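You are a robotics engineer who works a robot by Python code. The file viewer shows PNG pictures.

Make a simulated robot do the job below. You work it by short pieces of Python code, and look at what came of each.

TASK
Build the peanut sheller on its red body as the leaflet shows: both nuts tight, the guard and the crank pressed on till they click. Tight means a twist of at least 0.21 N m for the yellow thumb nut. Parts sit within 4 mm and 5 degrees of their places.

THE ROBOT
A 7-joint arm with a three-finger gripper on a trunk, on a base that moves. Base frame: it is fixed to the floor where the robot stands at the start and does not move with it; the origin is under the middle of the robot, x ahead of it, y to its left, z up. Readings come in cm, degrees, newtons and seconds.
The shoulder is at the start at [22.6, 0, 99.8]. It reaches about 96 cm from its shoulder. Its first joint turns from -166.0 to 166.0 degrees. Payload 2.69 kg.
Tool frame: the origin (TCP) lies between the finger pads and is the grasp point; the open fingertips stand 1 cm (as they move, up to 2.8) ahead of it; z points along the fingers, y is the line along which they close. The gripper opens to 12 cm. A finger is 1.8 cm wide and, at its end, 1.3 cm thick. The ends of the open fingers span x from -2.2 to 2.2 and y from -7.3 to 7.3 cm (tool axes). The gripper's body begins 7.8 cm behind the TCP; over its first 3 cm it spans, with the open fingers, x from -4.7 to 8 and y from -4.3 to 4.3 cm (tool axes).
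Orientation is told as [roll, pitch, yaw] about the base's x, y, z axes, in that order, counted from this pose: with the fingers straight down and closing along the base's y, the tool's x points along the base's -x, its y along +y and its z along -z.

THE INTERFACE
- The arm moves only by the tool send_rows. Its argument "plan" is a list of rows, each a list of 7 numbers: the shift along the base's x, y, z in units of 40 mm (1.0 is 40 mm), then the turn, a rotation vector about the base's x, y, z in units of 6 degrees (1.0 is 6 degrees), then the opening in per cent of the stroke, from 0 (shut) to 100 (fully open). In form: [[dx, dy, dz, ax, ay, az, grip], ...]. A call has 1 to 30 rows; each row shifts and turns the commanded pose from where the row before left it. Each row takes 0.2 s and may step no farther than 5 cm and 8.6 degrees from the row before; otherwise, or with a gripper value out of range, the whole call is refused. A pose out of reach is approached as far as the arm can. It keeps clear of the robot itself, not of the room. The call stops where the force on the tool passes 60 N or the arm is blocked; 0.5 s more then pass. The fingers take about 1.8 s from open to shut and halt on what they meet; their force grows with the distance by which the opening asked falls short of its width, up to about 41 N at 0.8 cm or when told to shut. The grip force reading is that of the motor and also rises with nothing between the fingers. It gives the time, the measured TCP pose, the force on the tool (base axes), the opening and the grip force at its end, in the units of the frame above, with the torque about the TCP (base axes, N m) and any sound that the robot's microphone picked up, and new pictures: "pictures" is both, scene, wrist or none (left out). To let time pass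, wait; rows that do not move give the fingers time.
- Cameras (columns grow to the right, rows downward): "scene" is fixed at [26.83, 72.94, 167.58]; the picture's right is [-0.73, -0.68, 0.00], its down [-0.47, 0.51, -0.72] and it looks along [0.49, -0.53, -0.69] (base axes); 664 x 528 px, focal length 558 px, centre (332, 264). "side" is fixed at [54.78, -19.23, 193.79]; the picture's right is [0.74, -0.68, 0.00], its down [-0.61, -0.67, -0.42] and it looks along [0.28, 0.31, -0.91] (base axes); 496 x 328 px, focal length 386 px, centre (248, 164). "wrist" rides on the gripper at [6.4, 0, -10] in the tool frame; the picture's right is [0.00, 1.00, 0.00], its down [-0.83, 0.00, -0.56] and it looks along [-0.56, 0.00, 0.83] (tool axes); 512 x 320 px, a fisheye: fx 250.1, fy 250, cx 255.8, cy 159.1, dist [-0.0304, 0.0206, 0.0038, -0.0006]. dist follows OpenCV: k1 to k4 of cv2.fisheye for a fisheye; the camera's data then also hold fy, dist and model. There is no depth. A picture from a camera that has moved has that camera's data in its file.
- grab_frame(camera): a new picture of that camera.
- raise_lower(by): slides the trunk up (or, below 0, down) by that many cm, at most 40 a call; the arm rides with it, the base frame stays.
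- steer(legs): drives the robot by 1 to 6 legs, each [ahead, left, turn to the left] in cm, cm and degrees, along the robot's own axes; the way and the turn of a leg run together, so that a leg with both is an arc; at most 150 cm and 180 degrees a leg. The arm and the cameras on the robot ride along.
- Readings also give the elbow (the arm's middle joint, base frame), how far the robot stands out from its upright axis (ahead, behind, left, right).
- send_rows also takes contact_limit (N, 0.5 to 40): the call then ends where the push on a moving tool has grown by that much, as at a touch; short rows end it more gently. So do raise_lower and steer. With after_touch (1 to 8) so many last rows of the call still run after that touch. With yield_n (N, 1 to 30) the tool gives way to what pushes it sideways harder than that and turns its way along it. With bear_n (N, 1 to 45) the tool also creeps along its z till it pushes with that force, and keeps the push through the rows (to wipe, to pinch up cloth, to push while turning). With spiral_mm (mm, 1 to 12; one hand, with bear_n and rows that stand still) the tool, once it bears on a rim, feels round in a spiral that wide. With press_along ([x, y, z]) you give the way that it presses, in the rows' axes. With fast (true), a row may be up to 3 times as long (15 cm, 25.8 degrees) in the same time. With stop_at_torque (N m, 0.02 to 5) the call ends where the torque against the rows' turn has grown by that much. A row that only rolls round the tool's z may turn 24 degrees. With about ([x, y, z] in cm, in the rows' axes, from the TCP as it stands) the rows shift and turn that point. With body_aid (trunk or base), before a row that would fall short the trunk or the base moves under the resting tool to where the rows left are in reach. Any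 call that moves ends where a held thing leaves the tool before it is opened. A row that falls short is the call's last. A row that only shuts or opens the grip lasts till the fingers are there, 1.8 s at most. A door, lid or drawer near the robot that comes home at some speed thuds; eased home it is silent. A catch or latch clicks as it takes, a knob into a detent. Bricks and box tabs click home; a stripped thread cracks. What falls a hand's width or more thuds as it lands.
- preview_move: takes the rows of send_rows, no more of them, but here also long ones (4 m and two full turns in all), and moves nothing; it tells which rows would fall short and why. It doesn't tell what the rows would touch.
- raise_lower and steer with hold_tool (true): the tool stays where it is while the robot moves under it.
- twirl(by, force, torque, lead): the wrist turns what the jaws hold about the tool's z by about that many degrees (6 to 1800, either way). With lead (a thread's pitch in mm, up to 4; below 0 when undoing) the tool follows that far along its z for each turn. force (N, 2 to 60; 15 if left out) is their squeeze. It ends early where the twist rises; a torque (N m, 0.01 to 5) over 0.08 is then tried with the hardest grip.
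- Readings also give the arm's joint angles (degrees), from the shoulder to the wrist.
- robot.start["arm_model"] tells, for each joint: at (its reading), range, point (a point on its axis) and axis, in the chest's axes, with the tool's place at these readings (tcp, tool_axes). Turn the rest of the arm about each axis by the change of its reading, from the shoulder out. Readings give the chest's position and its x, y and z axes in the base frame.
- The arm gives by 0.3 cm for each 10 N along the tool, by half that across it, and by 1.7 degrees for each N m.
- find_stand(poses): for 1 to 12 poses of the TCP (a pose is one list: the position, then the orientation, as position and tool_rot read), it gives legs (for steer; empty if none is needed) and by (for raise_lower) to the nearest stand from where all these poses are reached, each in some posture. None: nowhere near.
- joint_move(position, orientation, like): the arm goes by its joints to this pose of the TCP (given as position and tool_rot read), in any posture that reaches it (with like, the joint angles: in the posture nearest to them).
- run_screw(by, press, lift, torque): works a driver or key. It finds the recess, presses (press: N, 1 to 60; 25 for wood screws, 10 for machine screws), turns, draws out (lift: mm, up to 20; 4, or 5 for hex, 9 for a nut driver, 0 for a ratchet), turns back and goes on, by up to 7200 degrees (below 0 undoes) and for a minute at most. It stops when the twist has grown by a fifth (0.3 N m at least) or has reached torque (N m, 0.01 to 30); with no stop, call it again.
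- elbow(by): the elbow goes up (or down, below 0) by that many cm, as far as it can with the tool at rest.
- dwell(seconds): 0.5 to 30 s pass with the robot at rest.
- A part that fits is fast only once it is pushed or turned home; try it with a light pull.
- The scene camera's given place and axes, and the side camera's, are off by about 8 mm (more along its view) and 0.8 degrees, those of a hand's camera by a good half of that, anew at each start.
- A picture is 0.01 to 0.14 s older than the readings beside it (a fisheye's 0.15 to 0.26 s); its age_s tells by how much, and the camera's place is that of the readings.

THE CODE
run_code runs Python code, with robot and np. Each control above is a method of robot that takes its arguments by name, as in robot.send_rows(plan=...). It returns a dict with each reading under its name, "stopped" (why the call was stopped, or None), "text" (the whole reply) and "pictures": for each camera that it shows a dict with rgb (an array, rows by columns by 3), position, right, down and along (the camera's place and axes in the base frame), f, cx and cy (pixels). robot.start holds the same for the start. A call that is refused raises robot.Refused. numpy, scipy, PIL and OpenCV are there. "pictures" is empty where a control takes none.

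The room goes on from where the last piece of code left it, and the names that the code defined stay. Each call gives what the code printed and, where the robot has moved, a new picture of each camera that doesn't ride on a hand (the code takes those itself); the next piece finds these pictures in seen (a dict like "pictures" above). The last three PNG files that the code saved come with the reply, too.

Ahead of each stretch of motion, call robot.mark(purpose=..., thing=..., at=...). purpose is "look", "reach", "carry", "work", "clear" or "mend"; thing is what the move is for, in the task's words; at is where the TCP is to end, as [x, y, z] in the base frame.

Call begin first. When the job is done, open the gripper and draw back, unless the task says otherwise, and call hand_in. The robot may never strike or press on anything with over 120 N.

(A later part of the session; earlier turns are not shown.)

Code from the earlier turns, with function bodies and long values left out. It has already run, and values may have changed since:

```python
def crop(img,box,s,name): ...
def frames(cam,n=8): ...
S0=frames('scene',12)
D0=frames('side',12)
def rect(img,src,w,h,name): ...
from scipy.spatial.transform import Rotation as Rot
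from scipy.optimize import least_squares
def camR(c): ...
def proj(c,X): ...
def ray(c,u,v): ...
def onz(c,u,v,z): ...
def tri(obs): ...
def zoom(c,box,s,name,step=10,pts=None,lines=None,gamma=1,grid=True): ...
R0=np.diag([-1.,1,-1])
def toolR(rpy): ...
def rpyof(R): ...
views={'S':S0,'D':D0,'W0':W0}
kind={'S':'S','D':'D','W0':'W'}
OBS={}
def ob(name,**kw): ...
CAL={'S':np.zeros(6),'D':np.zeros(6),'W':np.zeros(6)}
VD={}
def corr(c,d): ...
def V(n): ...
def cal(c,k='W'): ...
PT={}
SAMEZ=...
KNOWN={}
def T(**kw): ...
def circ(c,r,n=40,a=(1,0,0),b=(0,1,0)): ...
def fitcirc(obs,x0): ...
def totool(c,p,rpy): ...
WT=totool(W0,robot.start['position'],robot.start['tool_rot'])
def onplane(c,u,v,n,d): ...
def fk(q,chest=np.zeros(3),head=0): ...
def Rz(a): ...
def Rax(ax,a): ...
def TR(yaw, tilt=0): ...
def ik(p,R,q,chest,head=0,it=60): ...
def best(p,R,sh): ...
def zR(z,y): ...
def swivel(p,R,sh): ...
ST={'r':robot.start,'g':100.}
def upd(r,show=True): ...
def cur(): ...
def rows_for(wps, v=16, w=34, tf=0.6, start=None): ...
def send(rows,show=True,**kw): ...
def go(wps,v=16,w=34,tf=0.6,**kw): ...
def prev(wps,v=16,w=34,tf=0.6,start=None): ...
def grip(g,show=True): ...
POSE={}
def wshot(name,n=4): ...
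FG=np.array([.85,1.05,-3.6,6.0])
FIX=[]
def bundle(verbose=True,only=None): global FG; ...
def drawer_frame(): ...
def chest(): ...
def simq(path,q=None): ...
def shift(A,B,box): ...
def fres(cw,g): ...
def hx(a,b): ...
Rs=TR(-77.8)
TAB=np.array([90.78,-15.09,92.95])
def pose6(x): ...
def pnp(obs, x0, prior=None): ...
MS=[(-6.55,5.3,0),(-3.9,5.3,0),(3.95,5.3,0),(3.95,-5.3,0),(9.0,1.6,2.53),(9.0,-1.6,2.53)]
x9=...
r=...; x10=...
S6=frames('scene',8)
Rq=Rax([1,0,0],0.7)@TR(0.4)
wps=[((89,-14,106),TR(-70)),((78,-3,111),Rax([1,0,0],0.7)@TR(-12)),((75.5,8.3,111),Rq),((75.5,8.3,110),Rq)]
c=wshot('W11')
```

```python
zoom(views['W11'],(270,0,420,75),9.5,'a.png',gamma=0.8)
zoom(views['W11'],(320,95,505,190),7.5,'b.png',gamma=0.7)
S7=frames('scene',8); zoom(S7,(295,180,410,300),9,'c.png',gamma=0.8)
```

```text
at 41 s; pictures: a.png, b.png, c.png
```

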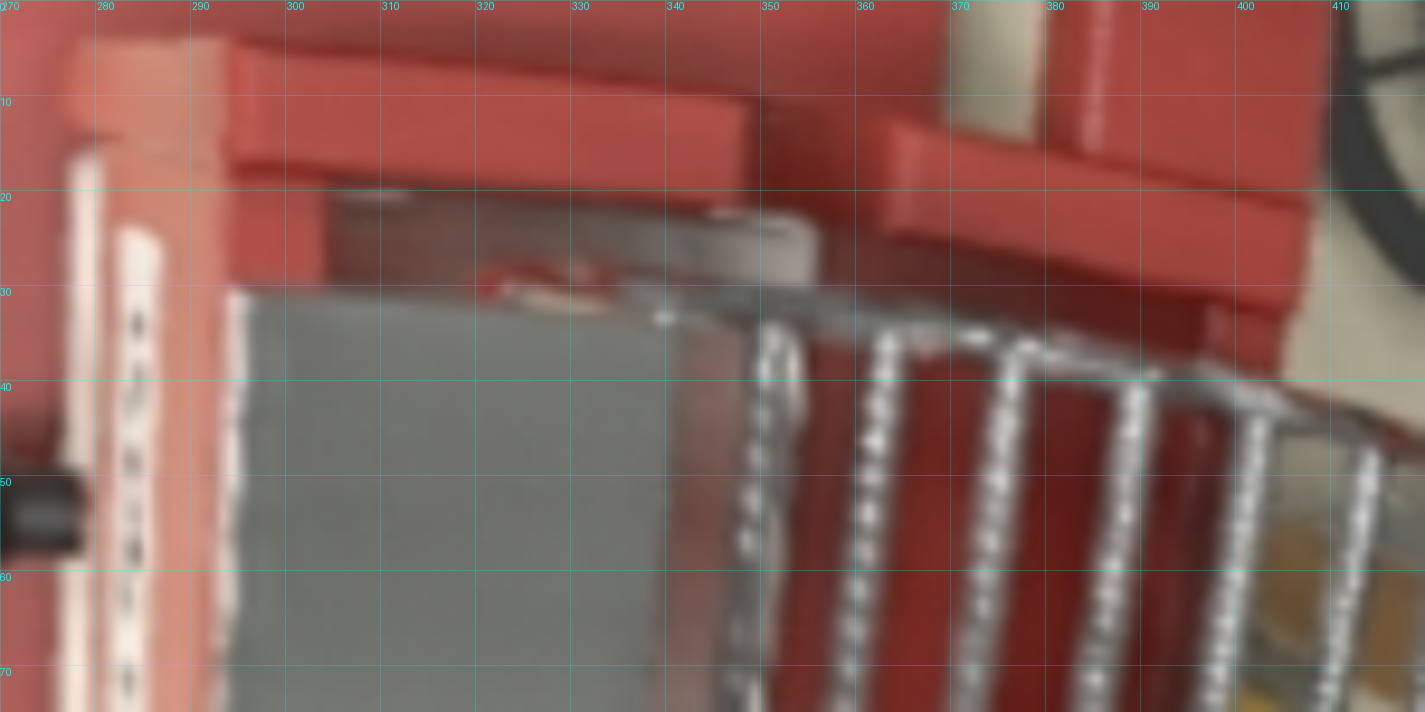

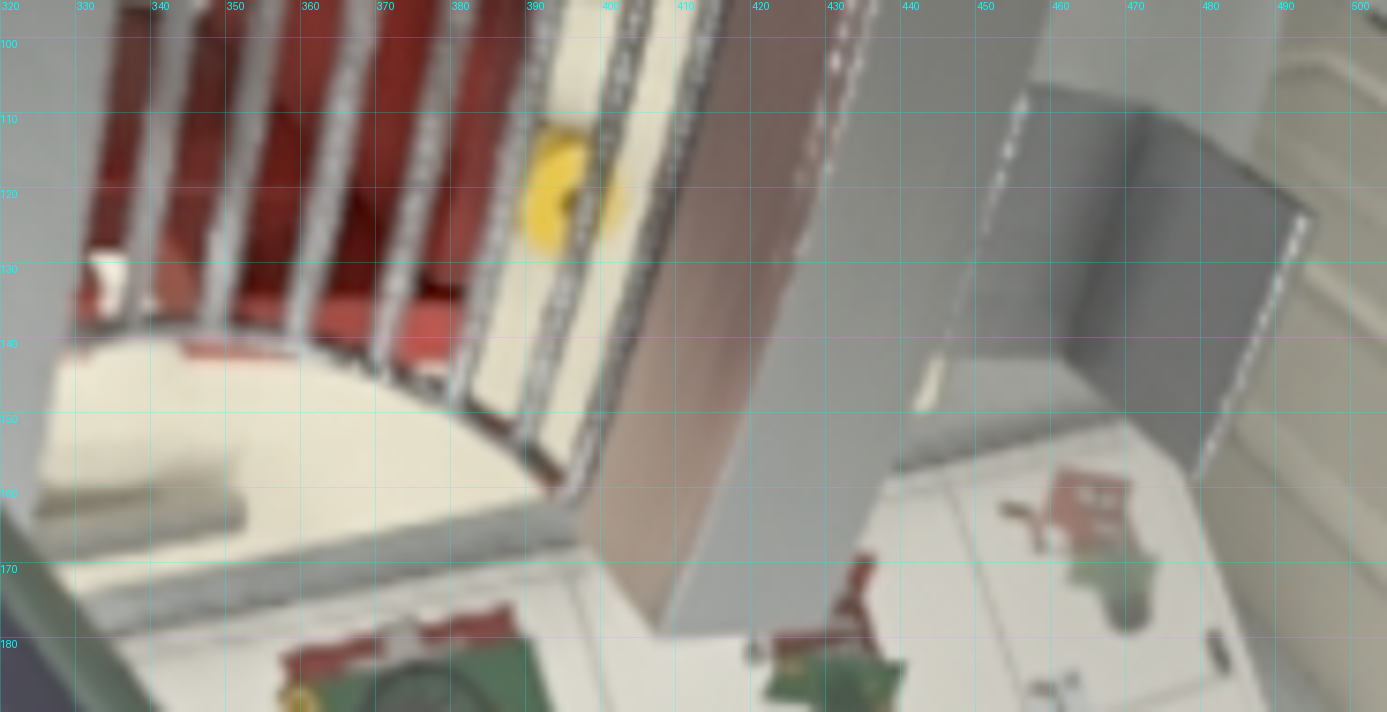

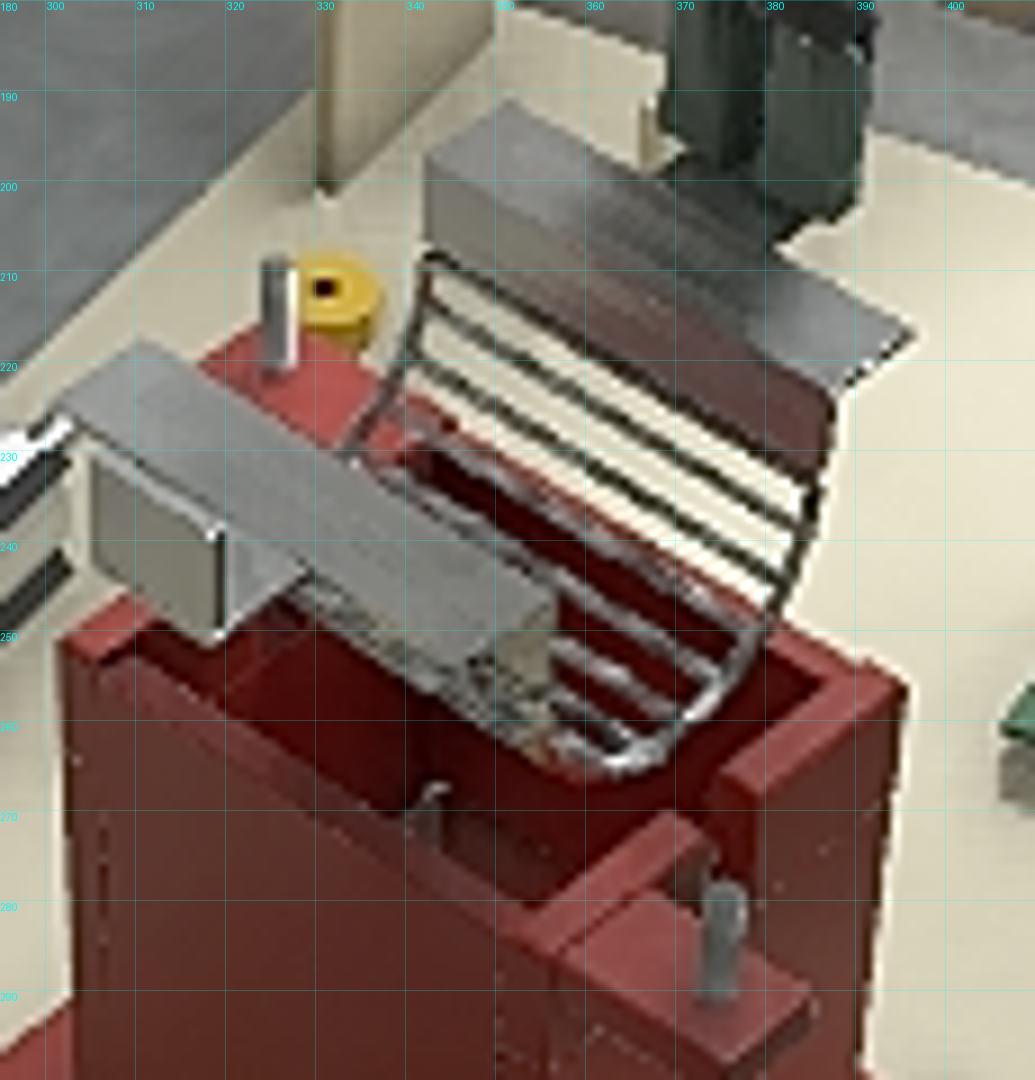

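```python
import inspect
VSIG=np.array([.06,.06,.06,.18,.18,.18])
def bundle(verbose=True,only=None):
    global FG
    names=[n for n in OBS if len(OBS[n])>=2]
    wv=[v for v in views if kind[v]=='W' and any(v in OBS[n] for n in names)]
    X0=[PT[n] if n in PT else tri([(V(v),*p) for v,p in OBS[n].items()])[0] for n in names]
    x0=np.r_[CAL['S'],CAL['D'],CAL['W'],FG,np.ravel([VD.get(v,np.zeros(6)) for v in wv]),np.ravel(X0)]
    idx={n:i for i,n in enumerate(names)}
    per={v:[n for n in names if v in OBS[n]] for v in views}
    pid={v:[idx[n] for n in per[v]] for v in views}; pob={v:np.array([OBS[n][v] for n in per[v]]) for v in views}
    def unpack(x):
        C={'S':x[:6],'D':x[6:12],'W':x[12:18]}; vd={v:x[22+6*i:28+6*i] for i,v in enumerate(wv)}
        return C,vd,x[22+6*len(wv):].reshape(-1,3),x[18:22]
    def f(x):
        C,vd,X,g=unpack(x); r=[]
        for v in views:
            if not per[v]: continue
            c=corr(views[v],C[kind[v]]+vd.get(v,0))
            r.append(((proj(c,X[pid[v]])-pob[v])/0.5).ravel())
        r.append(C['S']/[.5,.5,.8,.6,.6,.6]); r.append(C['D']/[.5,.5,.8,.6,.6,.6]); r.append(C['W']/[.35,.35,.5,.5,.5,.5])
        r.append(fres(C['W'],g))
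        for v in wv: r.append(vd[v]/VSIG/(2 if v=='W0' else 1))
        for g in SAMEZ:
            z=np.array([X[idx[n],2] for n in g if n in idx]); r.append((z-z.mean())/0.04)
        for k,P,px,sg in FIX: r.append((proj(corr(views[k],C[k]),P)[0]-px)/sg)
        for n,(p,s) in KNOWN.items():
            if n in idx: r.append((X[idx[n]]-p)/s)
        return np.concatenate(r)
    s=least_squares(f,x0,loss='soft_l1',f_scale=1.5,max_nfev=15)
    C,vd,X,FG=unpack(s.x); CAL.update(C); VD.update(vd)
    for n in names: PT[n]=X[idx[n]]
    print('W',CAL['W'],'camera in tool',cal(WT)['position'],'rms',np.sqrt(np.mean(s.fun**2)).round(2),'last view',wv[-1],VD[wv[-1]])
    if verbose:
        for n in names:
            e={v:np.round(proj(V(v),PT[n])[0]-p,1).tolist() for v,p in OBS[n].items()}
            if only is None or n in only: print(n,np.round(PT[n],2),{v:x for v,x in e.items() if np.hypot(*x)>0.9})
ob('Tmm',W11=(294,4.7)); ob('Tmp',W11=(408.3,21.3)); ob('ha',W11=(166.5,44.6)); ob('H1',W11=(179.8,52)); ob('nut1',W11=(397.5,122))
ob('sNo1',W1=(356,50),S=(378.5,268.3),D=(197,187),W11=(348.5,10.3)); ob('sNi1',W1=(356,58.7),S=(375,266),D=(200,185.3),W11=(348,22)); ob('sNo2',W1=(367.3,51),W11=(364,12.5)); ob('sNi2',W1=(367.3,60.7),S=(369.3,270),D=(196.3,181.7),W11=(363,24.3))
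ob('sFo2',S=(319.3,239),D=(231,153),W11=(344,142.5)); ob('sFi2',S=(323.5,242),D=(227.7,155.3),W1=(351,145.5)); ob('sFo1',S=(324.7,235),D=(234.3,157),W1=(341,152.7)); ob('sFi1',S=(329,237.3),D=(231.3,159.3),W1=(341.7,145.3))
SAMEZ[1]+=['sNo1','sNi1','sNo2','sNi2','sFo1','sFi1','sFo2','sFi2']
for n,(w,s_) in dict(q1=((294,30.3),(397,217)),q2=((341.5,33),(388,224)),q3=((445.5,54),(356.8,246)),q4=((407.5,180),(310.5,217.7)),q5=((468,60.5),(345,254)),q6=((495.5,123.5),(319.7,239)),q7=((479.5,159),(305,230))).items(): ob(n,W11=w,S=s_)
ob('Bmm',W7=(116.5,143.5)); ob('Bpm',W7=(390.3,141.5)); ob('nut2',W7=(480.3,263.7))
bundle(only=['Bmm','Bpp','Bmp','Bpm','studF','studN','Tmm','Tmp','Tpp','fl1']+SAMEZ[1]+['q%d'%i for i in range(1,8)])
for k,v in VD.items(): print(k,v)
x11,r=pnp([(V('W11'),MS,[(294,30.3),(341.5,33),(445.5,54),(407.5,180),(495.5,123.5),(479.5,159)]),(V('S'),MS+[(-6.55,-5.3,0),(-3.9,-5.3,0),(6.55,-5.3,0),(6.55,5.3,0)],[(397,217),(388,224),(356.8,246),(310.5,217.7),(319.7,239),(305,230),(351.5,191),(342,197),(301,225.5),(345,254)])],[75.5,17.3,107,0,0,90]); print(x11[:3],Rot.from_rotvec(np.radians(x11[3:])).as_euler('zyx',degrees=True),r)
```

```text
W [ 0.422  0.534 -0.4   -0.301  0.155  0.372] camera in tool [  6.16    0.185 -10.559] rms 0.73 last view W11 [-0.126 -0.05   0.012 -0.325 -0.457 -0.175]
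Bmm [65.66  8.83 84.04] {'W0': [1.1, 0.6]}
Bmp [65.52 25.68 84.07] {}
Bpm [85.55  9.09 84.06] {}
Tpp [82.1  22.95 99.33] {}
Tmm [68.95 11.91 99.32] {}
Tmp [68.78 22.76 99.36] {'S': [-0.1, 1.2]}
studF [ 84.98  13.5  102.05] {'W1': [0.1, 0.9]}
studN [ 66.01  21.25 102.05] {}
Bpp [85.4  25.86 84.05] {}
fl1 [92.04 -9.32 89.9 ] {}
sNo1 [68.93 16.62 99.33] {}
sNi1 [69.93 16.67 99.33] {}
sNo2 [68.86 18.05 99.33] {}
sNi2 [69.95 18.1  99.33] {}
sFo2 [82.12 18.13 99.31] {}
sFi2 [81.04 18.13 99.31] {}
sFo1 [82.11 16.79 99.34] {}
sFi1 [81.02 16.7  99.33] {}
q1 [ 70.51  10.78 106.8 ] {}
q2 [ 70.41  13.45 106.86] {'S': [-0.9, -0.2]}
q3 [ 70.41  21.36 106.8 ] {}
q4 [ 81.03  21.51 106.89] {}
q5 [ 70.43  24.02 106.63] {}
q6 [ 73.98  26.42 109.31] {}
q7 [ 77.23  26.48 109.28] {}
W0 [ 0.007  0.063  0.112 -0.138  0.096  0.086]
W1 [-0.01   0.054 -0.07  -0.106 -0.138 -0.005]
W2 [ 0.01  -0.009 -0.02   0.2   -0.033  0.017]
W3 [-0.008  0.06   0.03  -0.083  0.007 -0.142]
W4 [-0.027  0.032 -0.066 -0.172 -0.082  0.026]
W5 [ 0.032 -0.014  0.066  0.058  0.029  0.108]
W6 [-0.007 -0.015  0.148  0.073 -0.038  0.083]
W8 [ 0.038 -0.004 -0.051  0.066  0.073  0.065]
W7 [-0.089 -0.072 -0.058  0.03  -0.011 -0.097]
W11 [-0.126 -0.05   0.012 -0.325 -0.457 -0.175]
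[ 75.713  17.407 106.888] [90.513 -0.742 -0.663] [ 0.8 -0.6  0.1  0.5 -0.6 -0.7 -0.6 -0.3 -0.3 -0.1  0.3  0.2 -0.5 -0.4 -1.1 -0.3  0.1 -0.1  0.6 -0.3 -0.3 -0.2  0.3 -0.2 -0.4  0.1 -0.6  0.5 -0.6
 -1.1  1.4 -0.3]
at 41 s; pictures: none, as the robot has not moved
```

```python
def rel(dp=(0,0,0),dr=(0,0,0),n=1,g=None):
    g=ST['g'] if g is None else g
    return [[float(x) for x in list(np.array(dp)/4/n)+list(np.array(dr)/6/n)+[g]] for i in range(n)]
robot.mark(purpose='carry',thing='screen',at=[75.25,8.4,102.4])
r=send(rel((-0.22,-0.05,-0.6),(0.6,0.7,-0.2),2)+rel((0,0,-7.6),n=16),contact_limit=5)
c=wshot('W12'); zoom(c,(150,0,512,260),4,'a.png',step=10,pts=list(PT.values()),grid=False)
```

```text
t 45.5 stop stopped in row 18: the force on the tool changed by as much as was asked; the commanded pose now lies on the row's line, as far along as the tool got p [75.29, 8.21, 102.34] rot [1.7, 0.3, 0.3] F [-0.2, 0.2, -4.7] M [-0.44, 0.01, 0.02] open 0.39 ff 38.6 q [67.9, 108.2, -65.5, 115.3, -61.1, 101.8, -125.4] elb [52.68, -19.08, 116.3] chz 103.62 {"joints allow a turn about the tool's z of": [50.0, -50.0], 'stopped in row 18': "the force on the tool changed by as much as was asked; the commanded pose now lies on the row's line, as far along as the tool got"}
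at 45 s; pictures: scene, side, a.png
```

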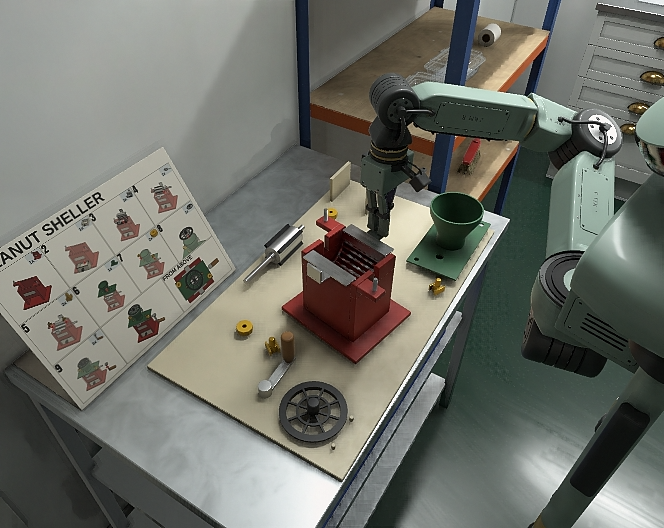

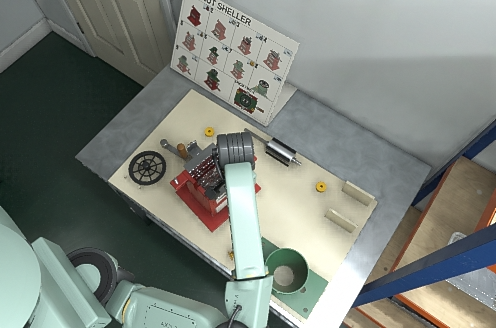

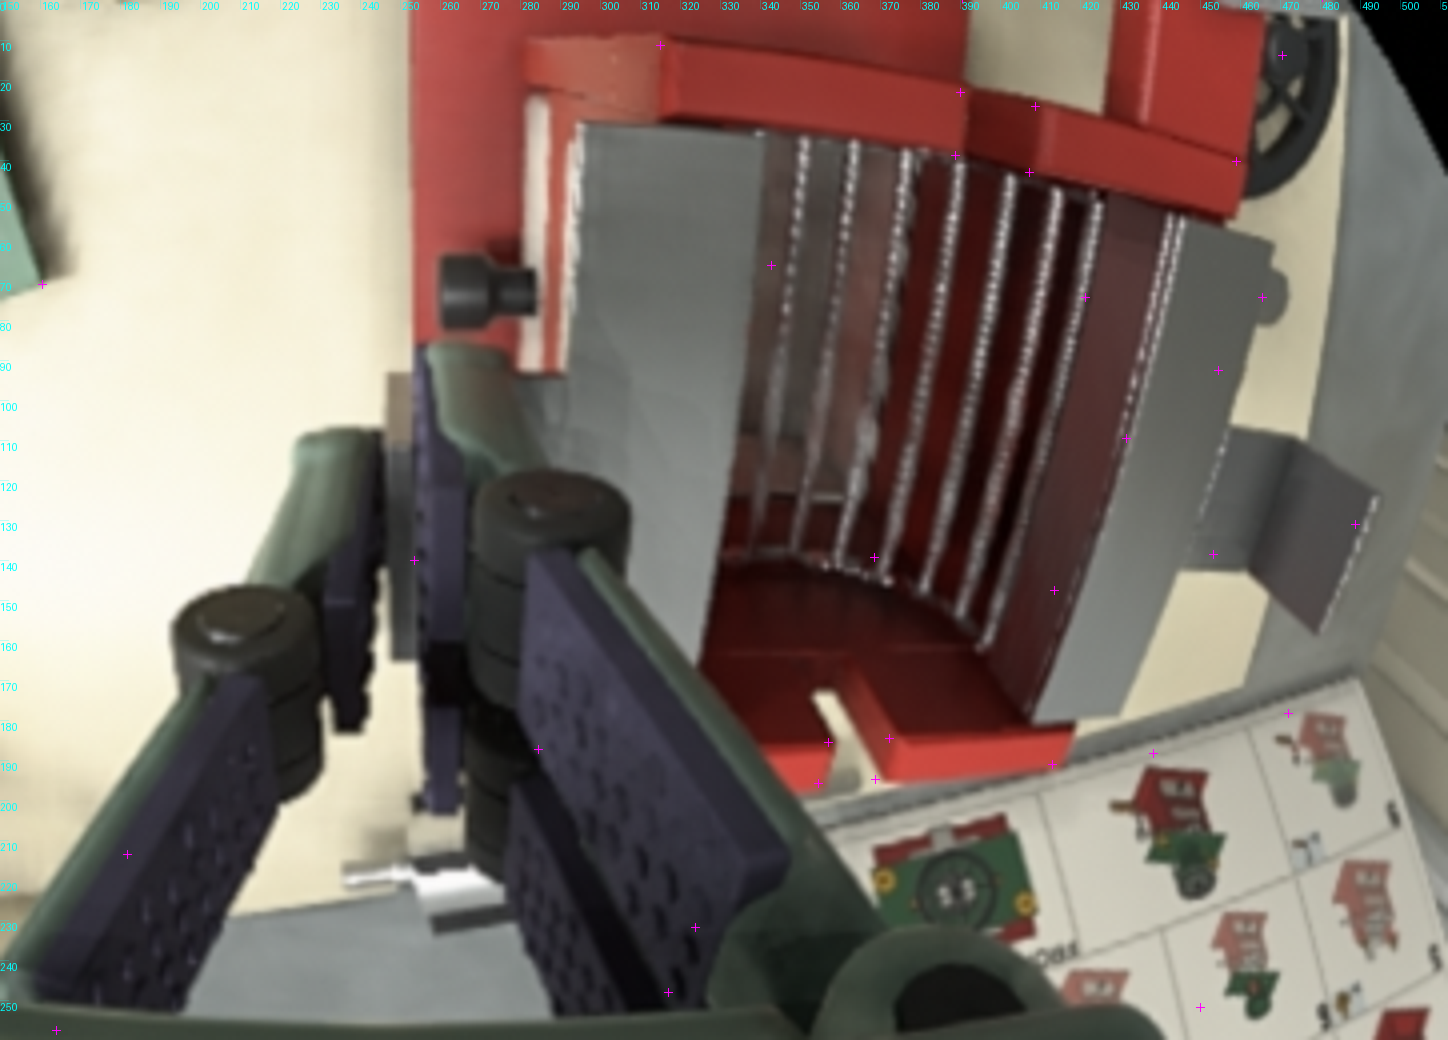

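```python
zoom(views['W12'],(300,0,475,70),8,'a.png',gamma=0.8)
zoom(views['W12'],(225,150,430,240),7,'b.png',gamma=0.8)
zoom(views['W7'],(440,30,512,190),7,'c.png')
```

```text
at 45 s; pictures: a.png, b.png, c.png
```

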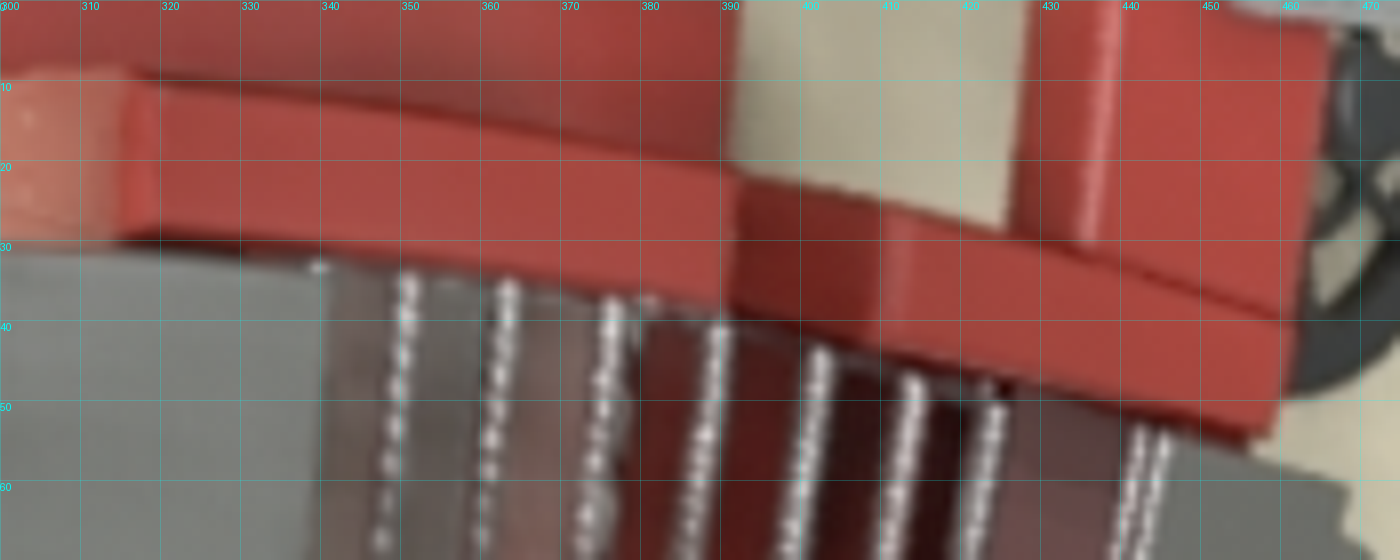

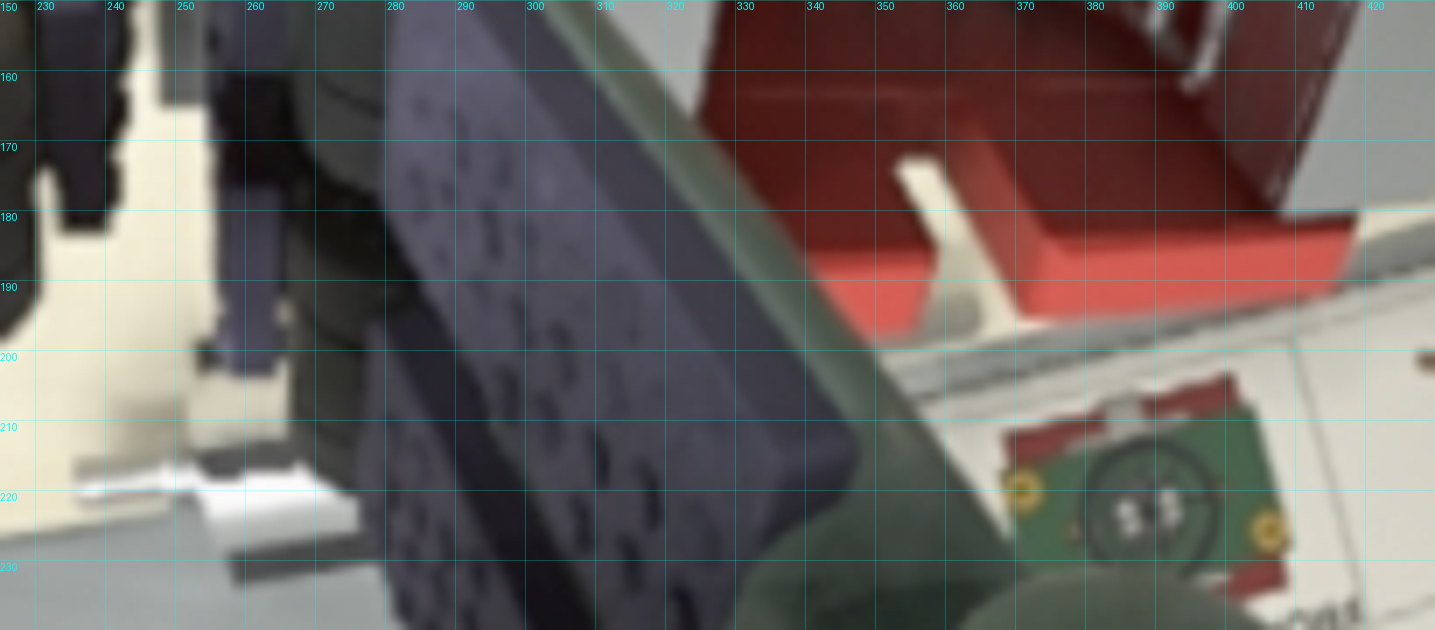

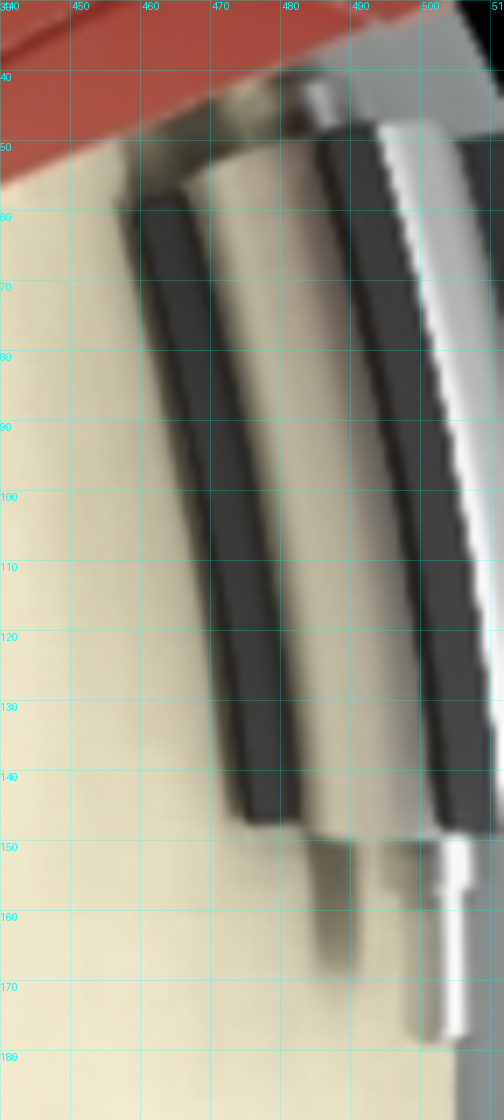

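```python
for n,p in dict(Tmm=(315.7,9.3),sNo1=(392.7,22),sNi1=(391,38),sNo2=(411,25.7),sNi2=(408.7,42.5),Tmp=(462,40.5),sFi1=(358.7,185.7),sFo1=(355.7,198),sFi2=(374.7,185.3),sFo2=(371,195.3),Tpp=(416,191.7),H1=(161,70.5)).items(): ob(n,W12=p)
ob('rs',W12=(235.5,219),W7=(502.7,178.7),S=(304,226.5),D=(301,164),W1=(257,186)); ob('rl',S=(245,281),D=(244.3,129.3),W11=(352.7,163.5))
bundle(only=['Bmm','Bpp','Bmp','Bpm','studF','studN','fl1','rs','rl','nut1','nut2']+SAMEZ[1])
d=PT['rl']-PT['rs']; print(np.linalg.norm(d),np.degrees(np.arctan2(d[1],d[0])))
u=d/np.linalg.norm(d); RC=PT['rs']+u*7.9; print(RC)
robot.mark(purpose='clear',thing='screen',at=[75.3,8.2,107])
grip(18)
p,R=cur()
Rr=TR(np.degrees(np.arctan2(d[1],d[0]))-180)
wps=[((p[0],p[1],108.5),None,18,10),((90,9,107),TR(-55),60),((RC[0],RC[1],100),Rr,62),((RC[0],RC[1],96),Rr,62)]
prev(wps)
robot.mark(purpose='reach',thing='rotor',at=[RC[0],RC[1],87.5])
go(wps)
c=wshot('W13'); zoom(c,(0,0,512,320),2.8,'a.png',step=20,pts=list(PT.values())+[RC],grid=False)
```

```text
W [ 0.43   0.527 -0.366 -0.266  0.117  0.354] camera in tool [  6.147   0.192 -10.528] rms 0.73 last view W12 [ 0.007 -0.003  0.13   0.028 -0.134 -0.077]
Bmm [65.65  8.84 84.01] {'W0': [1.1, 0.6]}
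Bmp [65.51 25.68 84.04] {}
Bpm [85.54  9.1  84.04] {}
Tpp [82.04 23.03 99.36] {}
Tmm [68.92 11.88 99.34] {}
Tmp [68.78 22.77 99.39] {'S': [-0.1, 1.0]}
studF [ 84.97  13.5  102.04] {'W1': [0.1, 0.9]}
studN [ 66.    21.24 102.04] {'W0': [-0.9, 0.1]}
nut1 [86.45 34.65 84.57] {'W11': [-0.9, 0.4]}
nut2 [99.01 -2.93 84.54] {}
Bpp [85.39 25.88 84.02] {}
fl1 [92.04 -9.32 89.86] {}
sNo1 [68.91 16.63 99.36] {}
sNi1 [69.91 16.66 99.35] {}
sNo2 [68.85 18.04 99.35] {}
sNi2 [69.94 18.08 99.34] {}
sFo2 [82.07 18.16 99.33] {}
sFi2 [81.   18.18 99.33] {'W1': [1.2, 0.1]}
sFo1 [82.15 16.77 99.36] {}
sFi1 [80.97 16.7  99.35] {}
rs [99.33  6.07 85.26] {'D': [-0.1, 0.9]}
rl [94.99 27.14 85.43] {}
21.515308749804397 101.65017217031085
[97.735 13.807 85.326]
t 46.2 stop None p [75.35, 8.32, 102.55] rot [1.7, 0.3, 0.3] F [0.7, 0.3, -0.1] M [0.01, 0.03, -0.01] open 2.21 ff 0.0 q [67.8, 108.3, -65.4, 115.3, -61.0, 101.8, -125.4] elb [52.99, -19.07, 116.08] chz 103.63 {'mean force': [-0.06, 0.03, -1.09], "joints allow a turn about the tool's z of": [50.0, -50.0]}
19 rows: every row is in reach
t 50.4 stop None p [97.56, 13.79, 95.85] rot [-0.1, 0.1, -78.5] F [0.0, 0.5, -1.1] M [0.0, 0.01, 0.03] open 7.37 ff 0.1 q [34.6, 109.2, -91.8, 71.4, -71.1, 94.5, -64.3] elb [67.19, -5.13, 115.39] chz 103.66 {"joints allow a turn about the tool's z of": [240.0, -110.0]}
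at 50 s; pictures: scene, side, a.png
```

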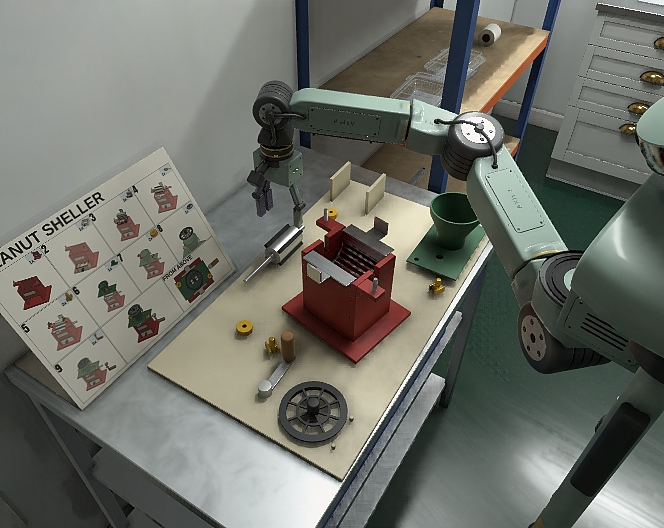

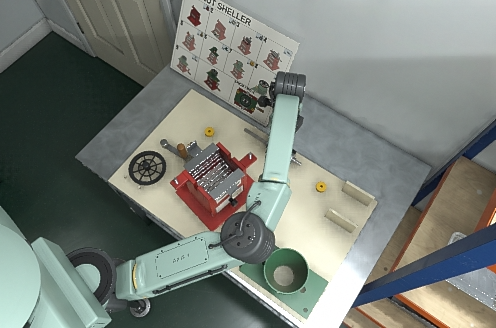

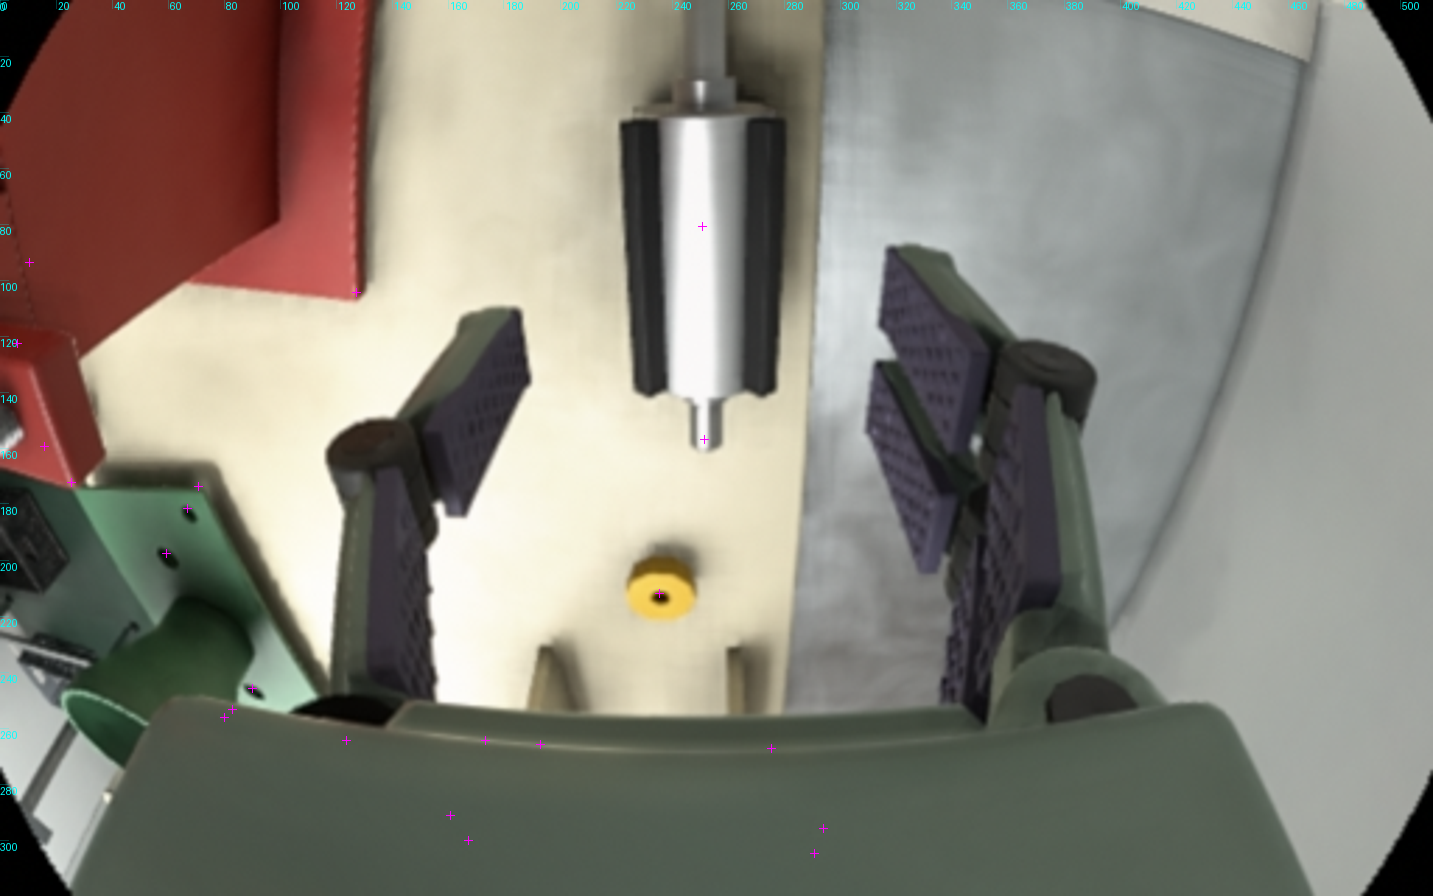

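```python
zoom(views['W13'],(205,0,300,230),5.5,'a.png',gamma=0.7)
zoom(S0,(235,215,312,295),14,'b.png',gamma=0.7)
zoom(views['W4'],(400,0,480,115),10,'c.png',gamma=0.7)
```

```text
at 50 s; pictures: a.png, b.png, c.png
```

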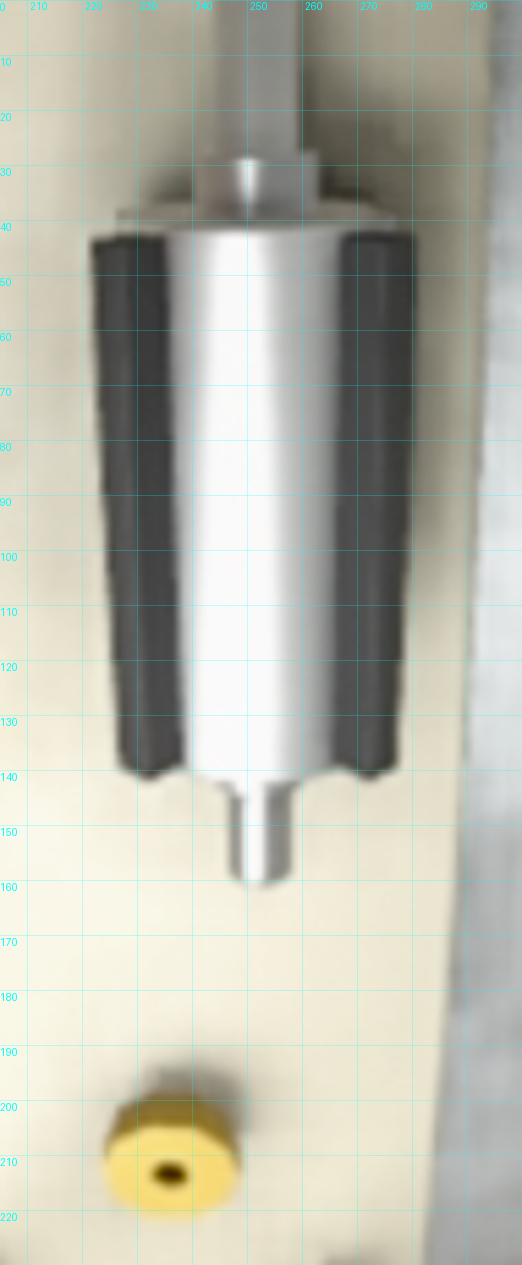

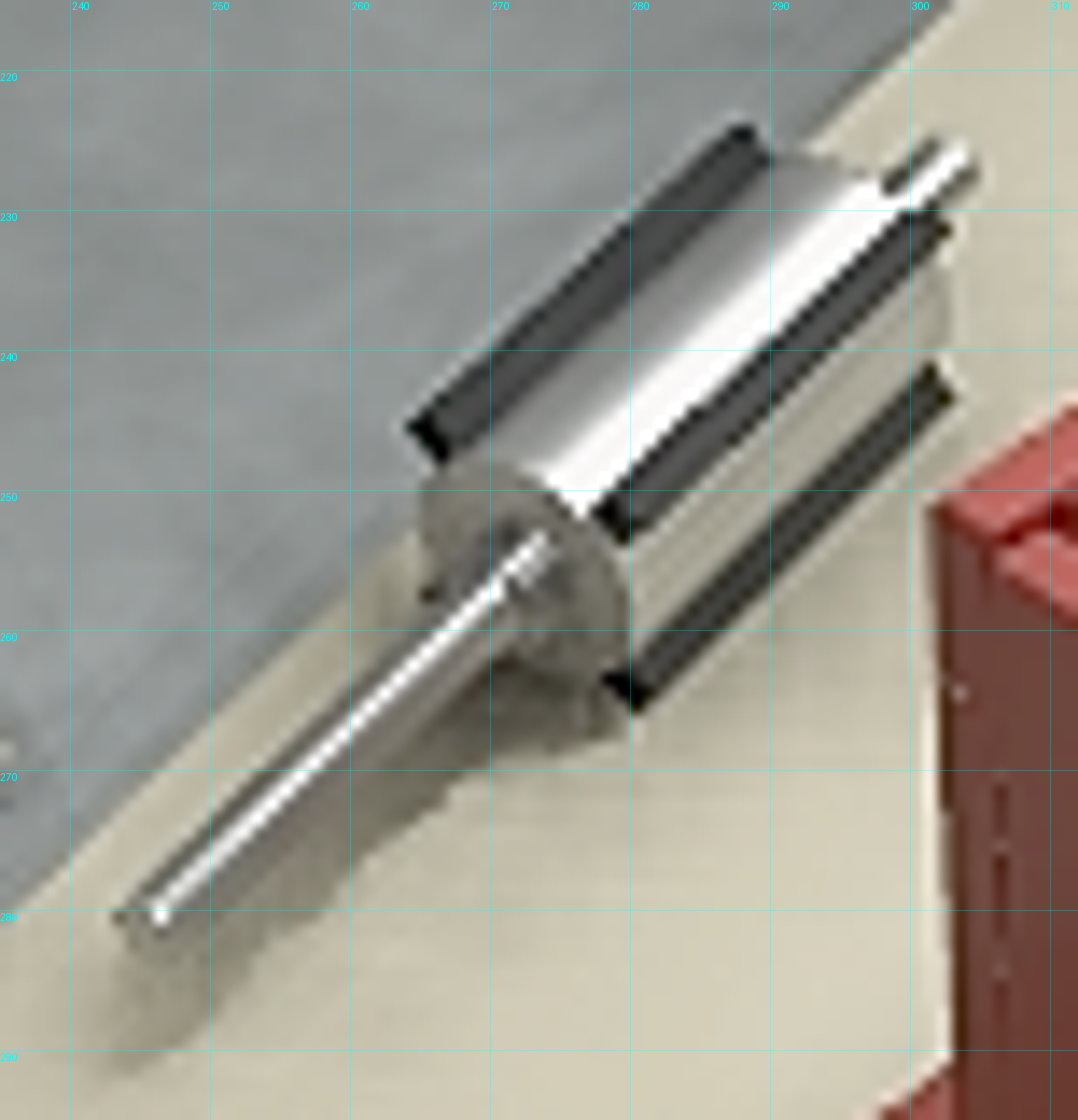

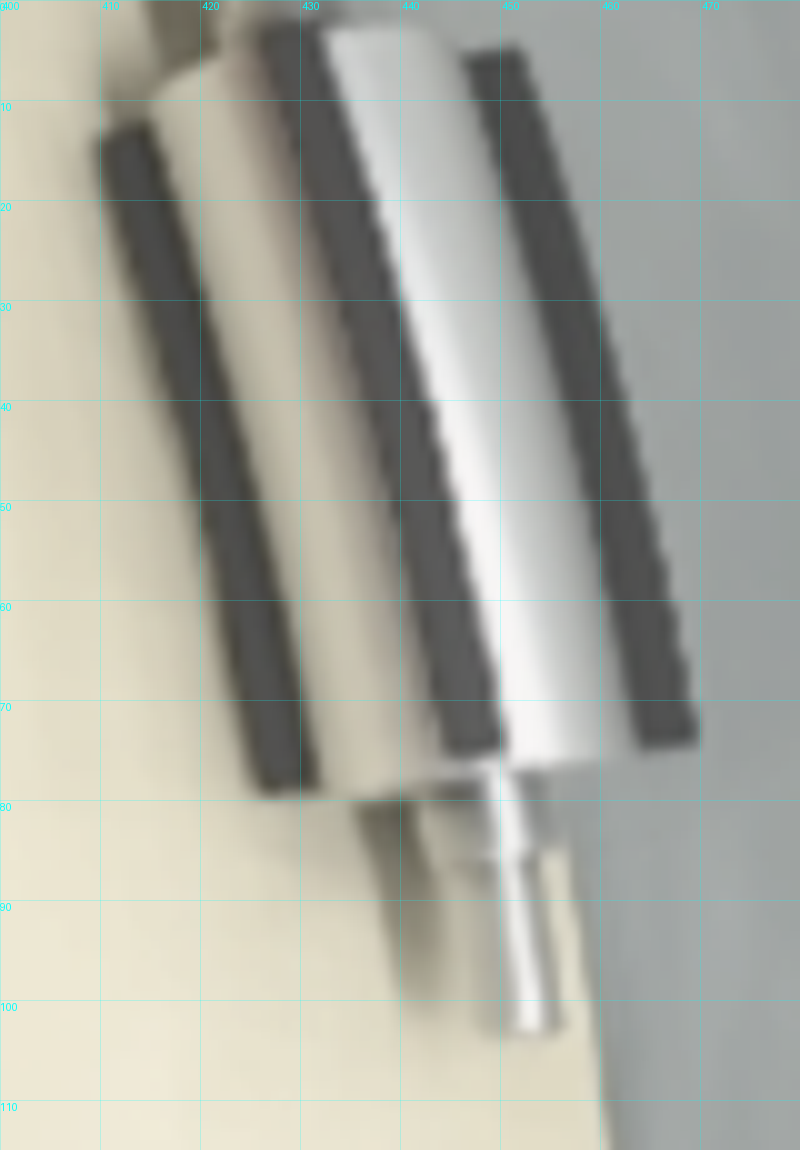

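```python
ob('nut2',W13=(236,213.5)); ob('Bpm',W13=(127.7,107)); ob('ha',W13=(67.5,183.7)); ob('hc',W13=(60.5,199.5)); ob('hd',W13=(91,247))
ob('rs',W4=(452,103.3),W13=(252.5,157.5)); bundle(only=['rs','rl','nut2','Bpm'])
c=V('W13'); za=PT['rs'][2]
def rc(P):
    P=np.array(P)-PT['rs']; return np.round([P@u,P@np.cross([0,0,1],u),P[2]],2)
d=PT['rl']-PT['rs']; u=d/np.linalg.norm(d)
for n,q,z in[('shaftL',(244.3,10),0.3),('shaftR',(259.3,10),0.3),('colL',(240.3,28),0),('colR',(263,27.5),0),('drumL',(226,38.5),0),('drumR',(277,38.5),0),('barL',(221.7,43),1.8),('barR',(281,42.5),1.8),('barL',(226.7,138.5),1.8),('barR',(277.5,138.5),1.8),('top',(251,42),2.1),('top',(252,143),2.1),('sL',(246.7,158),0),('sR',(258,158),0)]:
    print(n,rc(onz(c,*q,za+z)))
c=V('W7'); n_=np.cross([0,0,1],u)
for n,q in[('collar end',(502,157.5)),('drum end',(502,149.5)),('shaft end',(502.7,178.7))]: print(n,rc(onplane(c,*q,n_,n_@PT['rs'])))
print('slot floor',onplane(V('W12'),357,163,[1,0,0],81.0),onplane(V('W12'),356,172.5,[1,0,0],82.08),onplane(V('W1'),343,140.3,[1,0,0],82.08))
im=D0['rgb']; zoom(D0,(238,120,305,172),18,'a.png',gamma=0.7)
zoom(views['W11'],(315,145,365,180),20,'b.png',gamma=0.7)
```

```text
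W [ 0.437  0.545 -0.403 -0.245  0.08   0.404] camera in tool [  6.153   0.2   -10.568] rms 0.73 last view W13 [-0.005 -0.042 -0.016  0.134 -0.1    0.196]
Bpm [85.52  9.07 84.1 ] {}
nut2 [99.   -2.96 84.59] {'W7': [0.7, 0.7]}
rs [99.36  6.06 85.23] {'D': [-0.1, 0.9]}
rl [94.99 27.12 85.47] {}
shaftL [14.22  0.49  0.3 ]
shaftR [14.21 -0.7   0.3 ]
colL [12.68  0.85  0.  ]
colR [12.71 -1.    0.  ]
drumL [11.82  2.05  0.  ]
drumR [11.77 -2.15  0.  ]
barL [11.69  2.18  1.8 ]
barR [11.67 -2.31  1.8 ]
barL [3.29 2.23 1.8 ]
barR [ 3.25 -2.27  1.8 ]
top [11.73 -0.05  2.1 ]
top [ 2.98 -0.02  2.1 ]
sL [-0.02  0.58  0.  ]
sR [-0.03 -0.56  0.  ]
collar end [2.02 0.   0.01]
drum end [2.79 0.   0.09]
shaft end [-0.04 -0.   -0.  ]
slot floor [81.    17.77  96.231] [82.08  17.961 96.186] [82.08  18.093 96.152]
at 50 s; pictures: a.png, b.png
```

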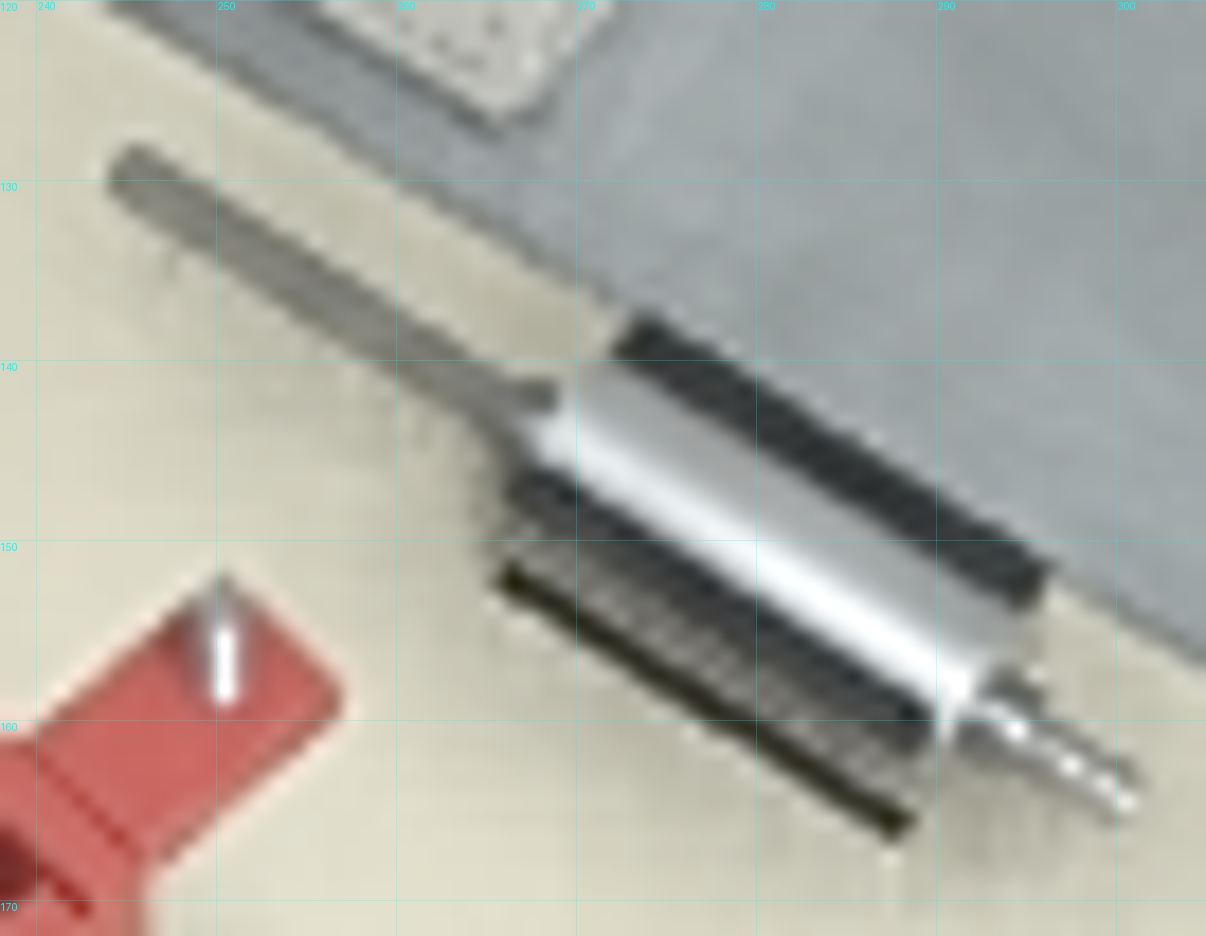

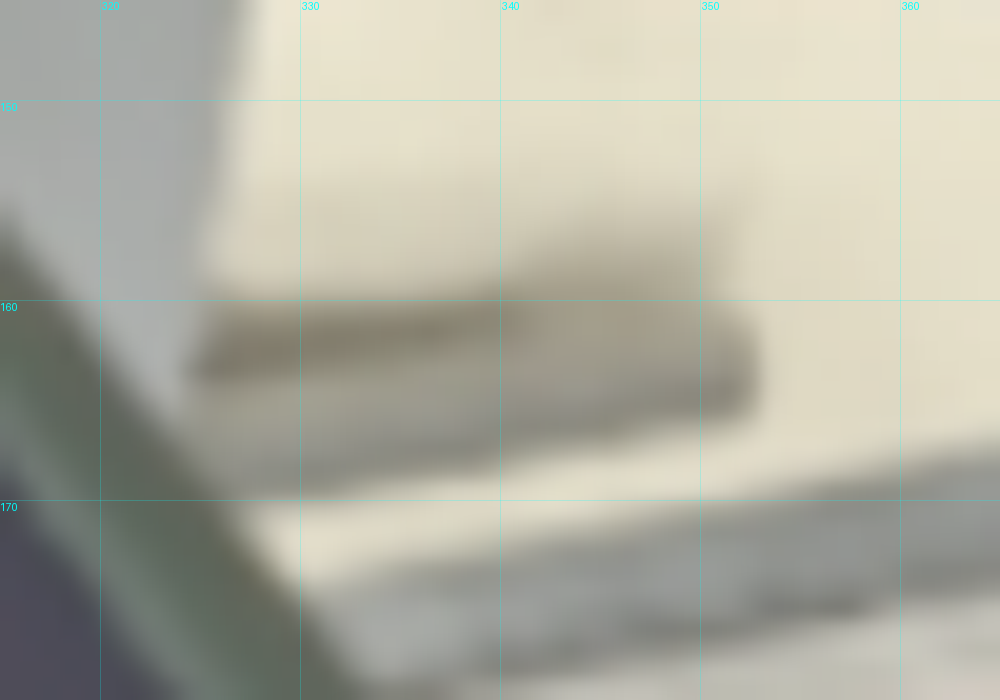

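```python
GRC=PT['rs']+u*7.7-0.05*np.cross([0,0,1],u); GRC[2]=88.65; print(GRC)
Rr=TR(101.4-180)
robot.mark(purpose='reach',thing='rotor',at=list(GRC))
go([(GRC,Rr,52)],v=8,tf=0.4)
grip(25)
c=wshot('W14'); Gr=cur()
zoom(views['W14'],(120,0,400,260),4,'a.png',step=10,gamma=0.8,grid=False)
```

```text
[97.841 13.614 88.65 ]
t 52.1 stop None p [97.81, 13.59, 88.68] rot [-0.2, -0.1, -78.4] F [-0.1, -0.1, -0.2] M [-0.01, 0.02, 0.01] open 6.24 ff 0.0 q [35.3, 104.1, -95.3, 74.8, -75.0, 88.9, -62.9] elb [67.85, -6.01, 112.51] chz 103.66 {"joints allow a turn about the tool's z of": [240.0, -110.0]}
t 53.6 stop None p [97.79, 13.59, 88.69] rot [-0.3, -0.1, -78.4] F [-1.9, 0.9, 1.9] M [-0.05, 0.04, -0.06] open 4.61 ff 40.1 q [35.3, 104.1, -95.4, 74.7, -74.9, 88.9, -63.0] elb [67.84, -6.3, 111.87] chz 103.67 {'mean force': [-0.7, 0.02, 0.12], "joints allow a turn about the tool's z of": [240.0, -110.0]}
at 54 s; pictures: scene, side, a.png
```

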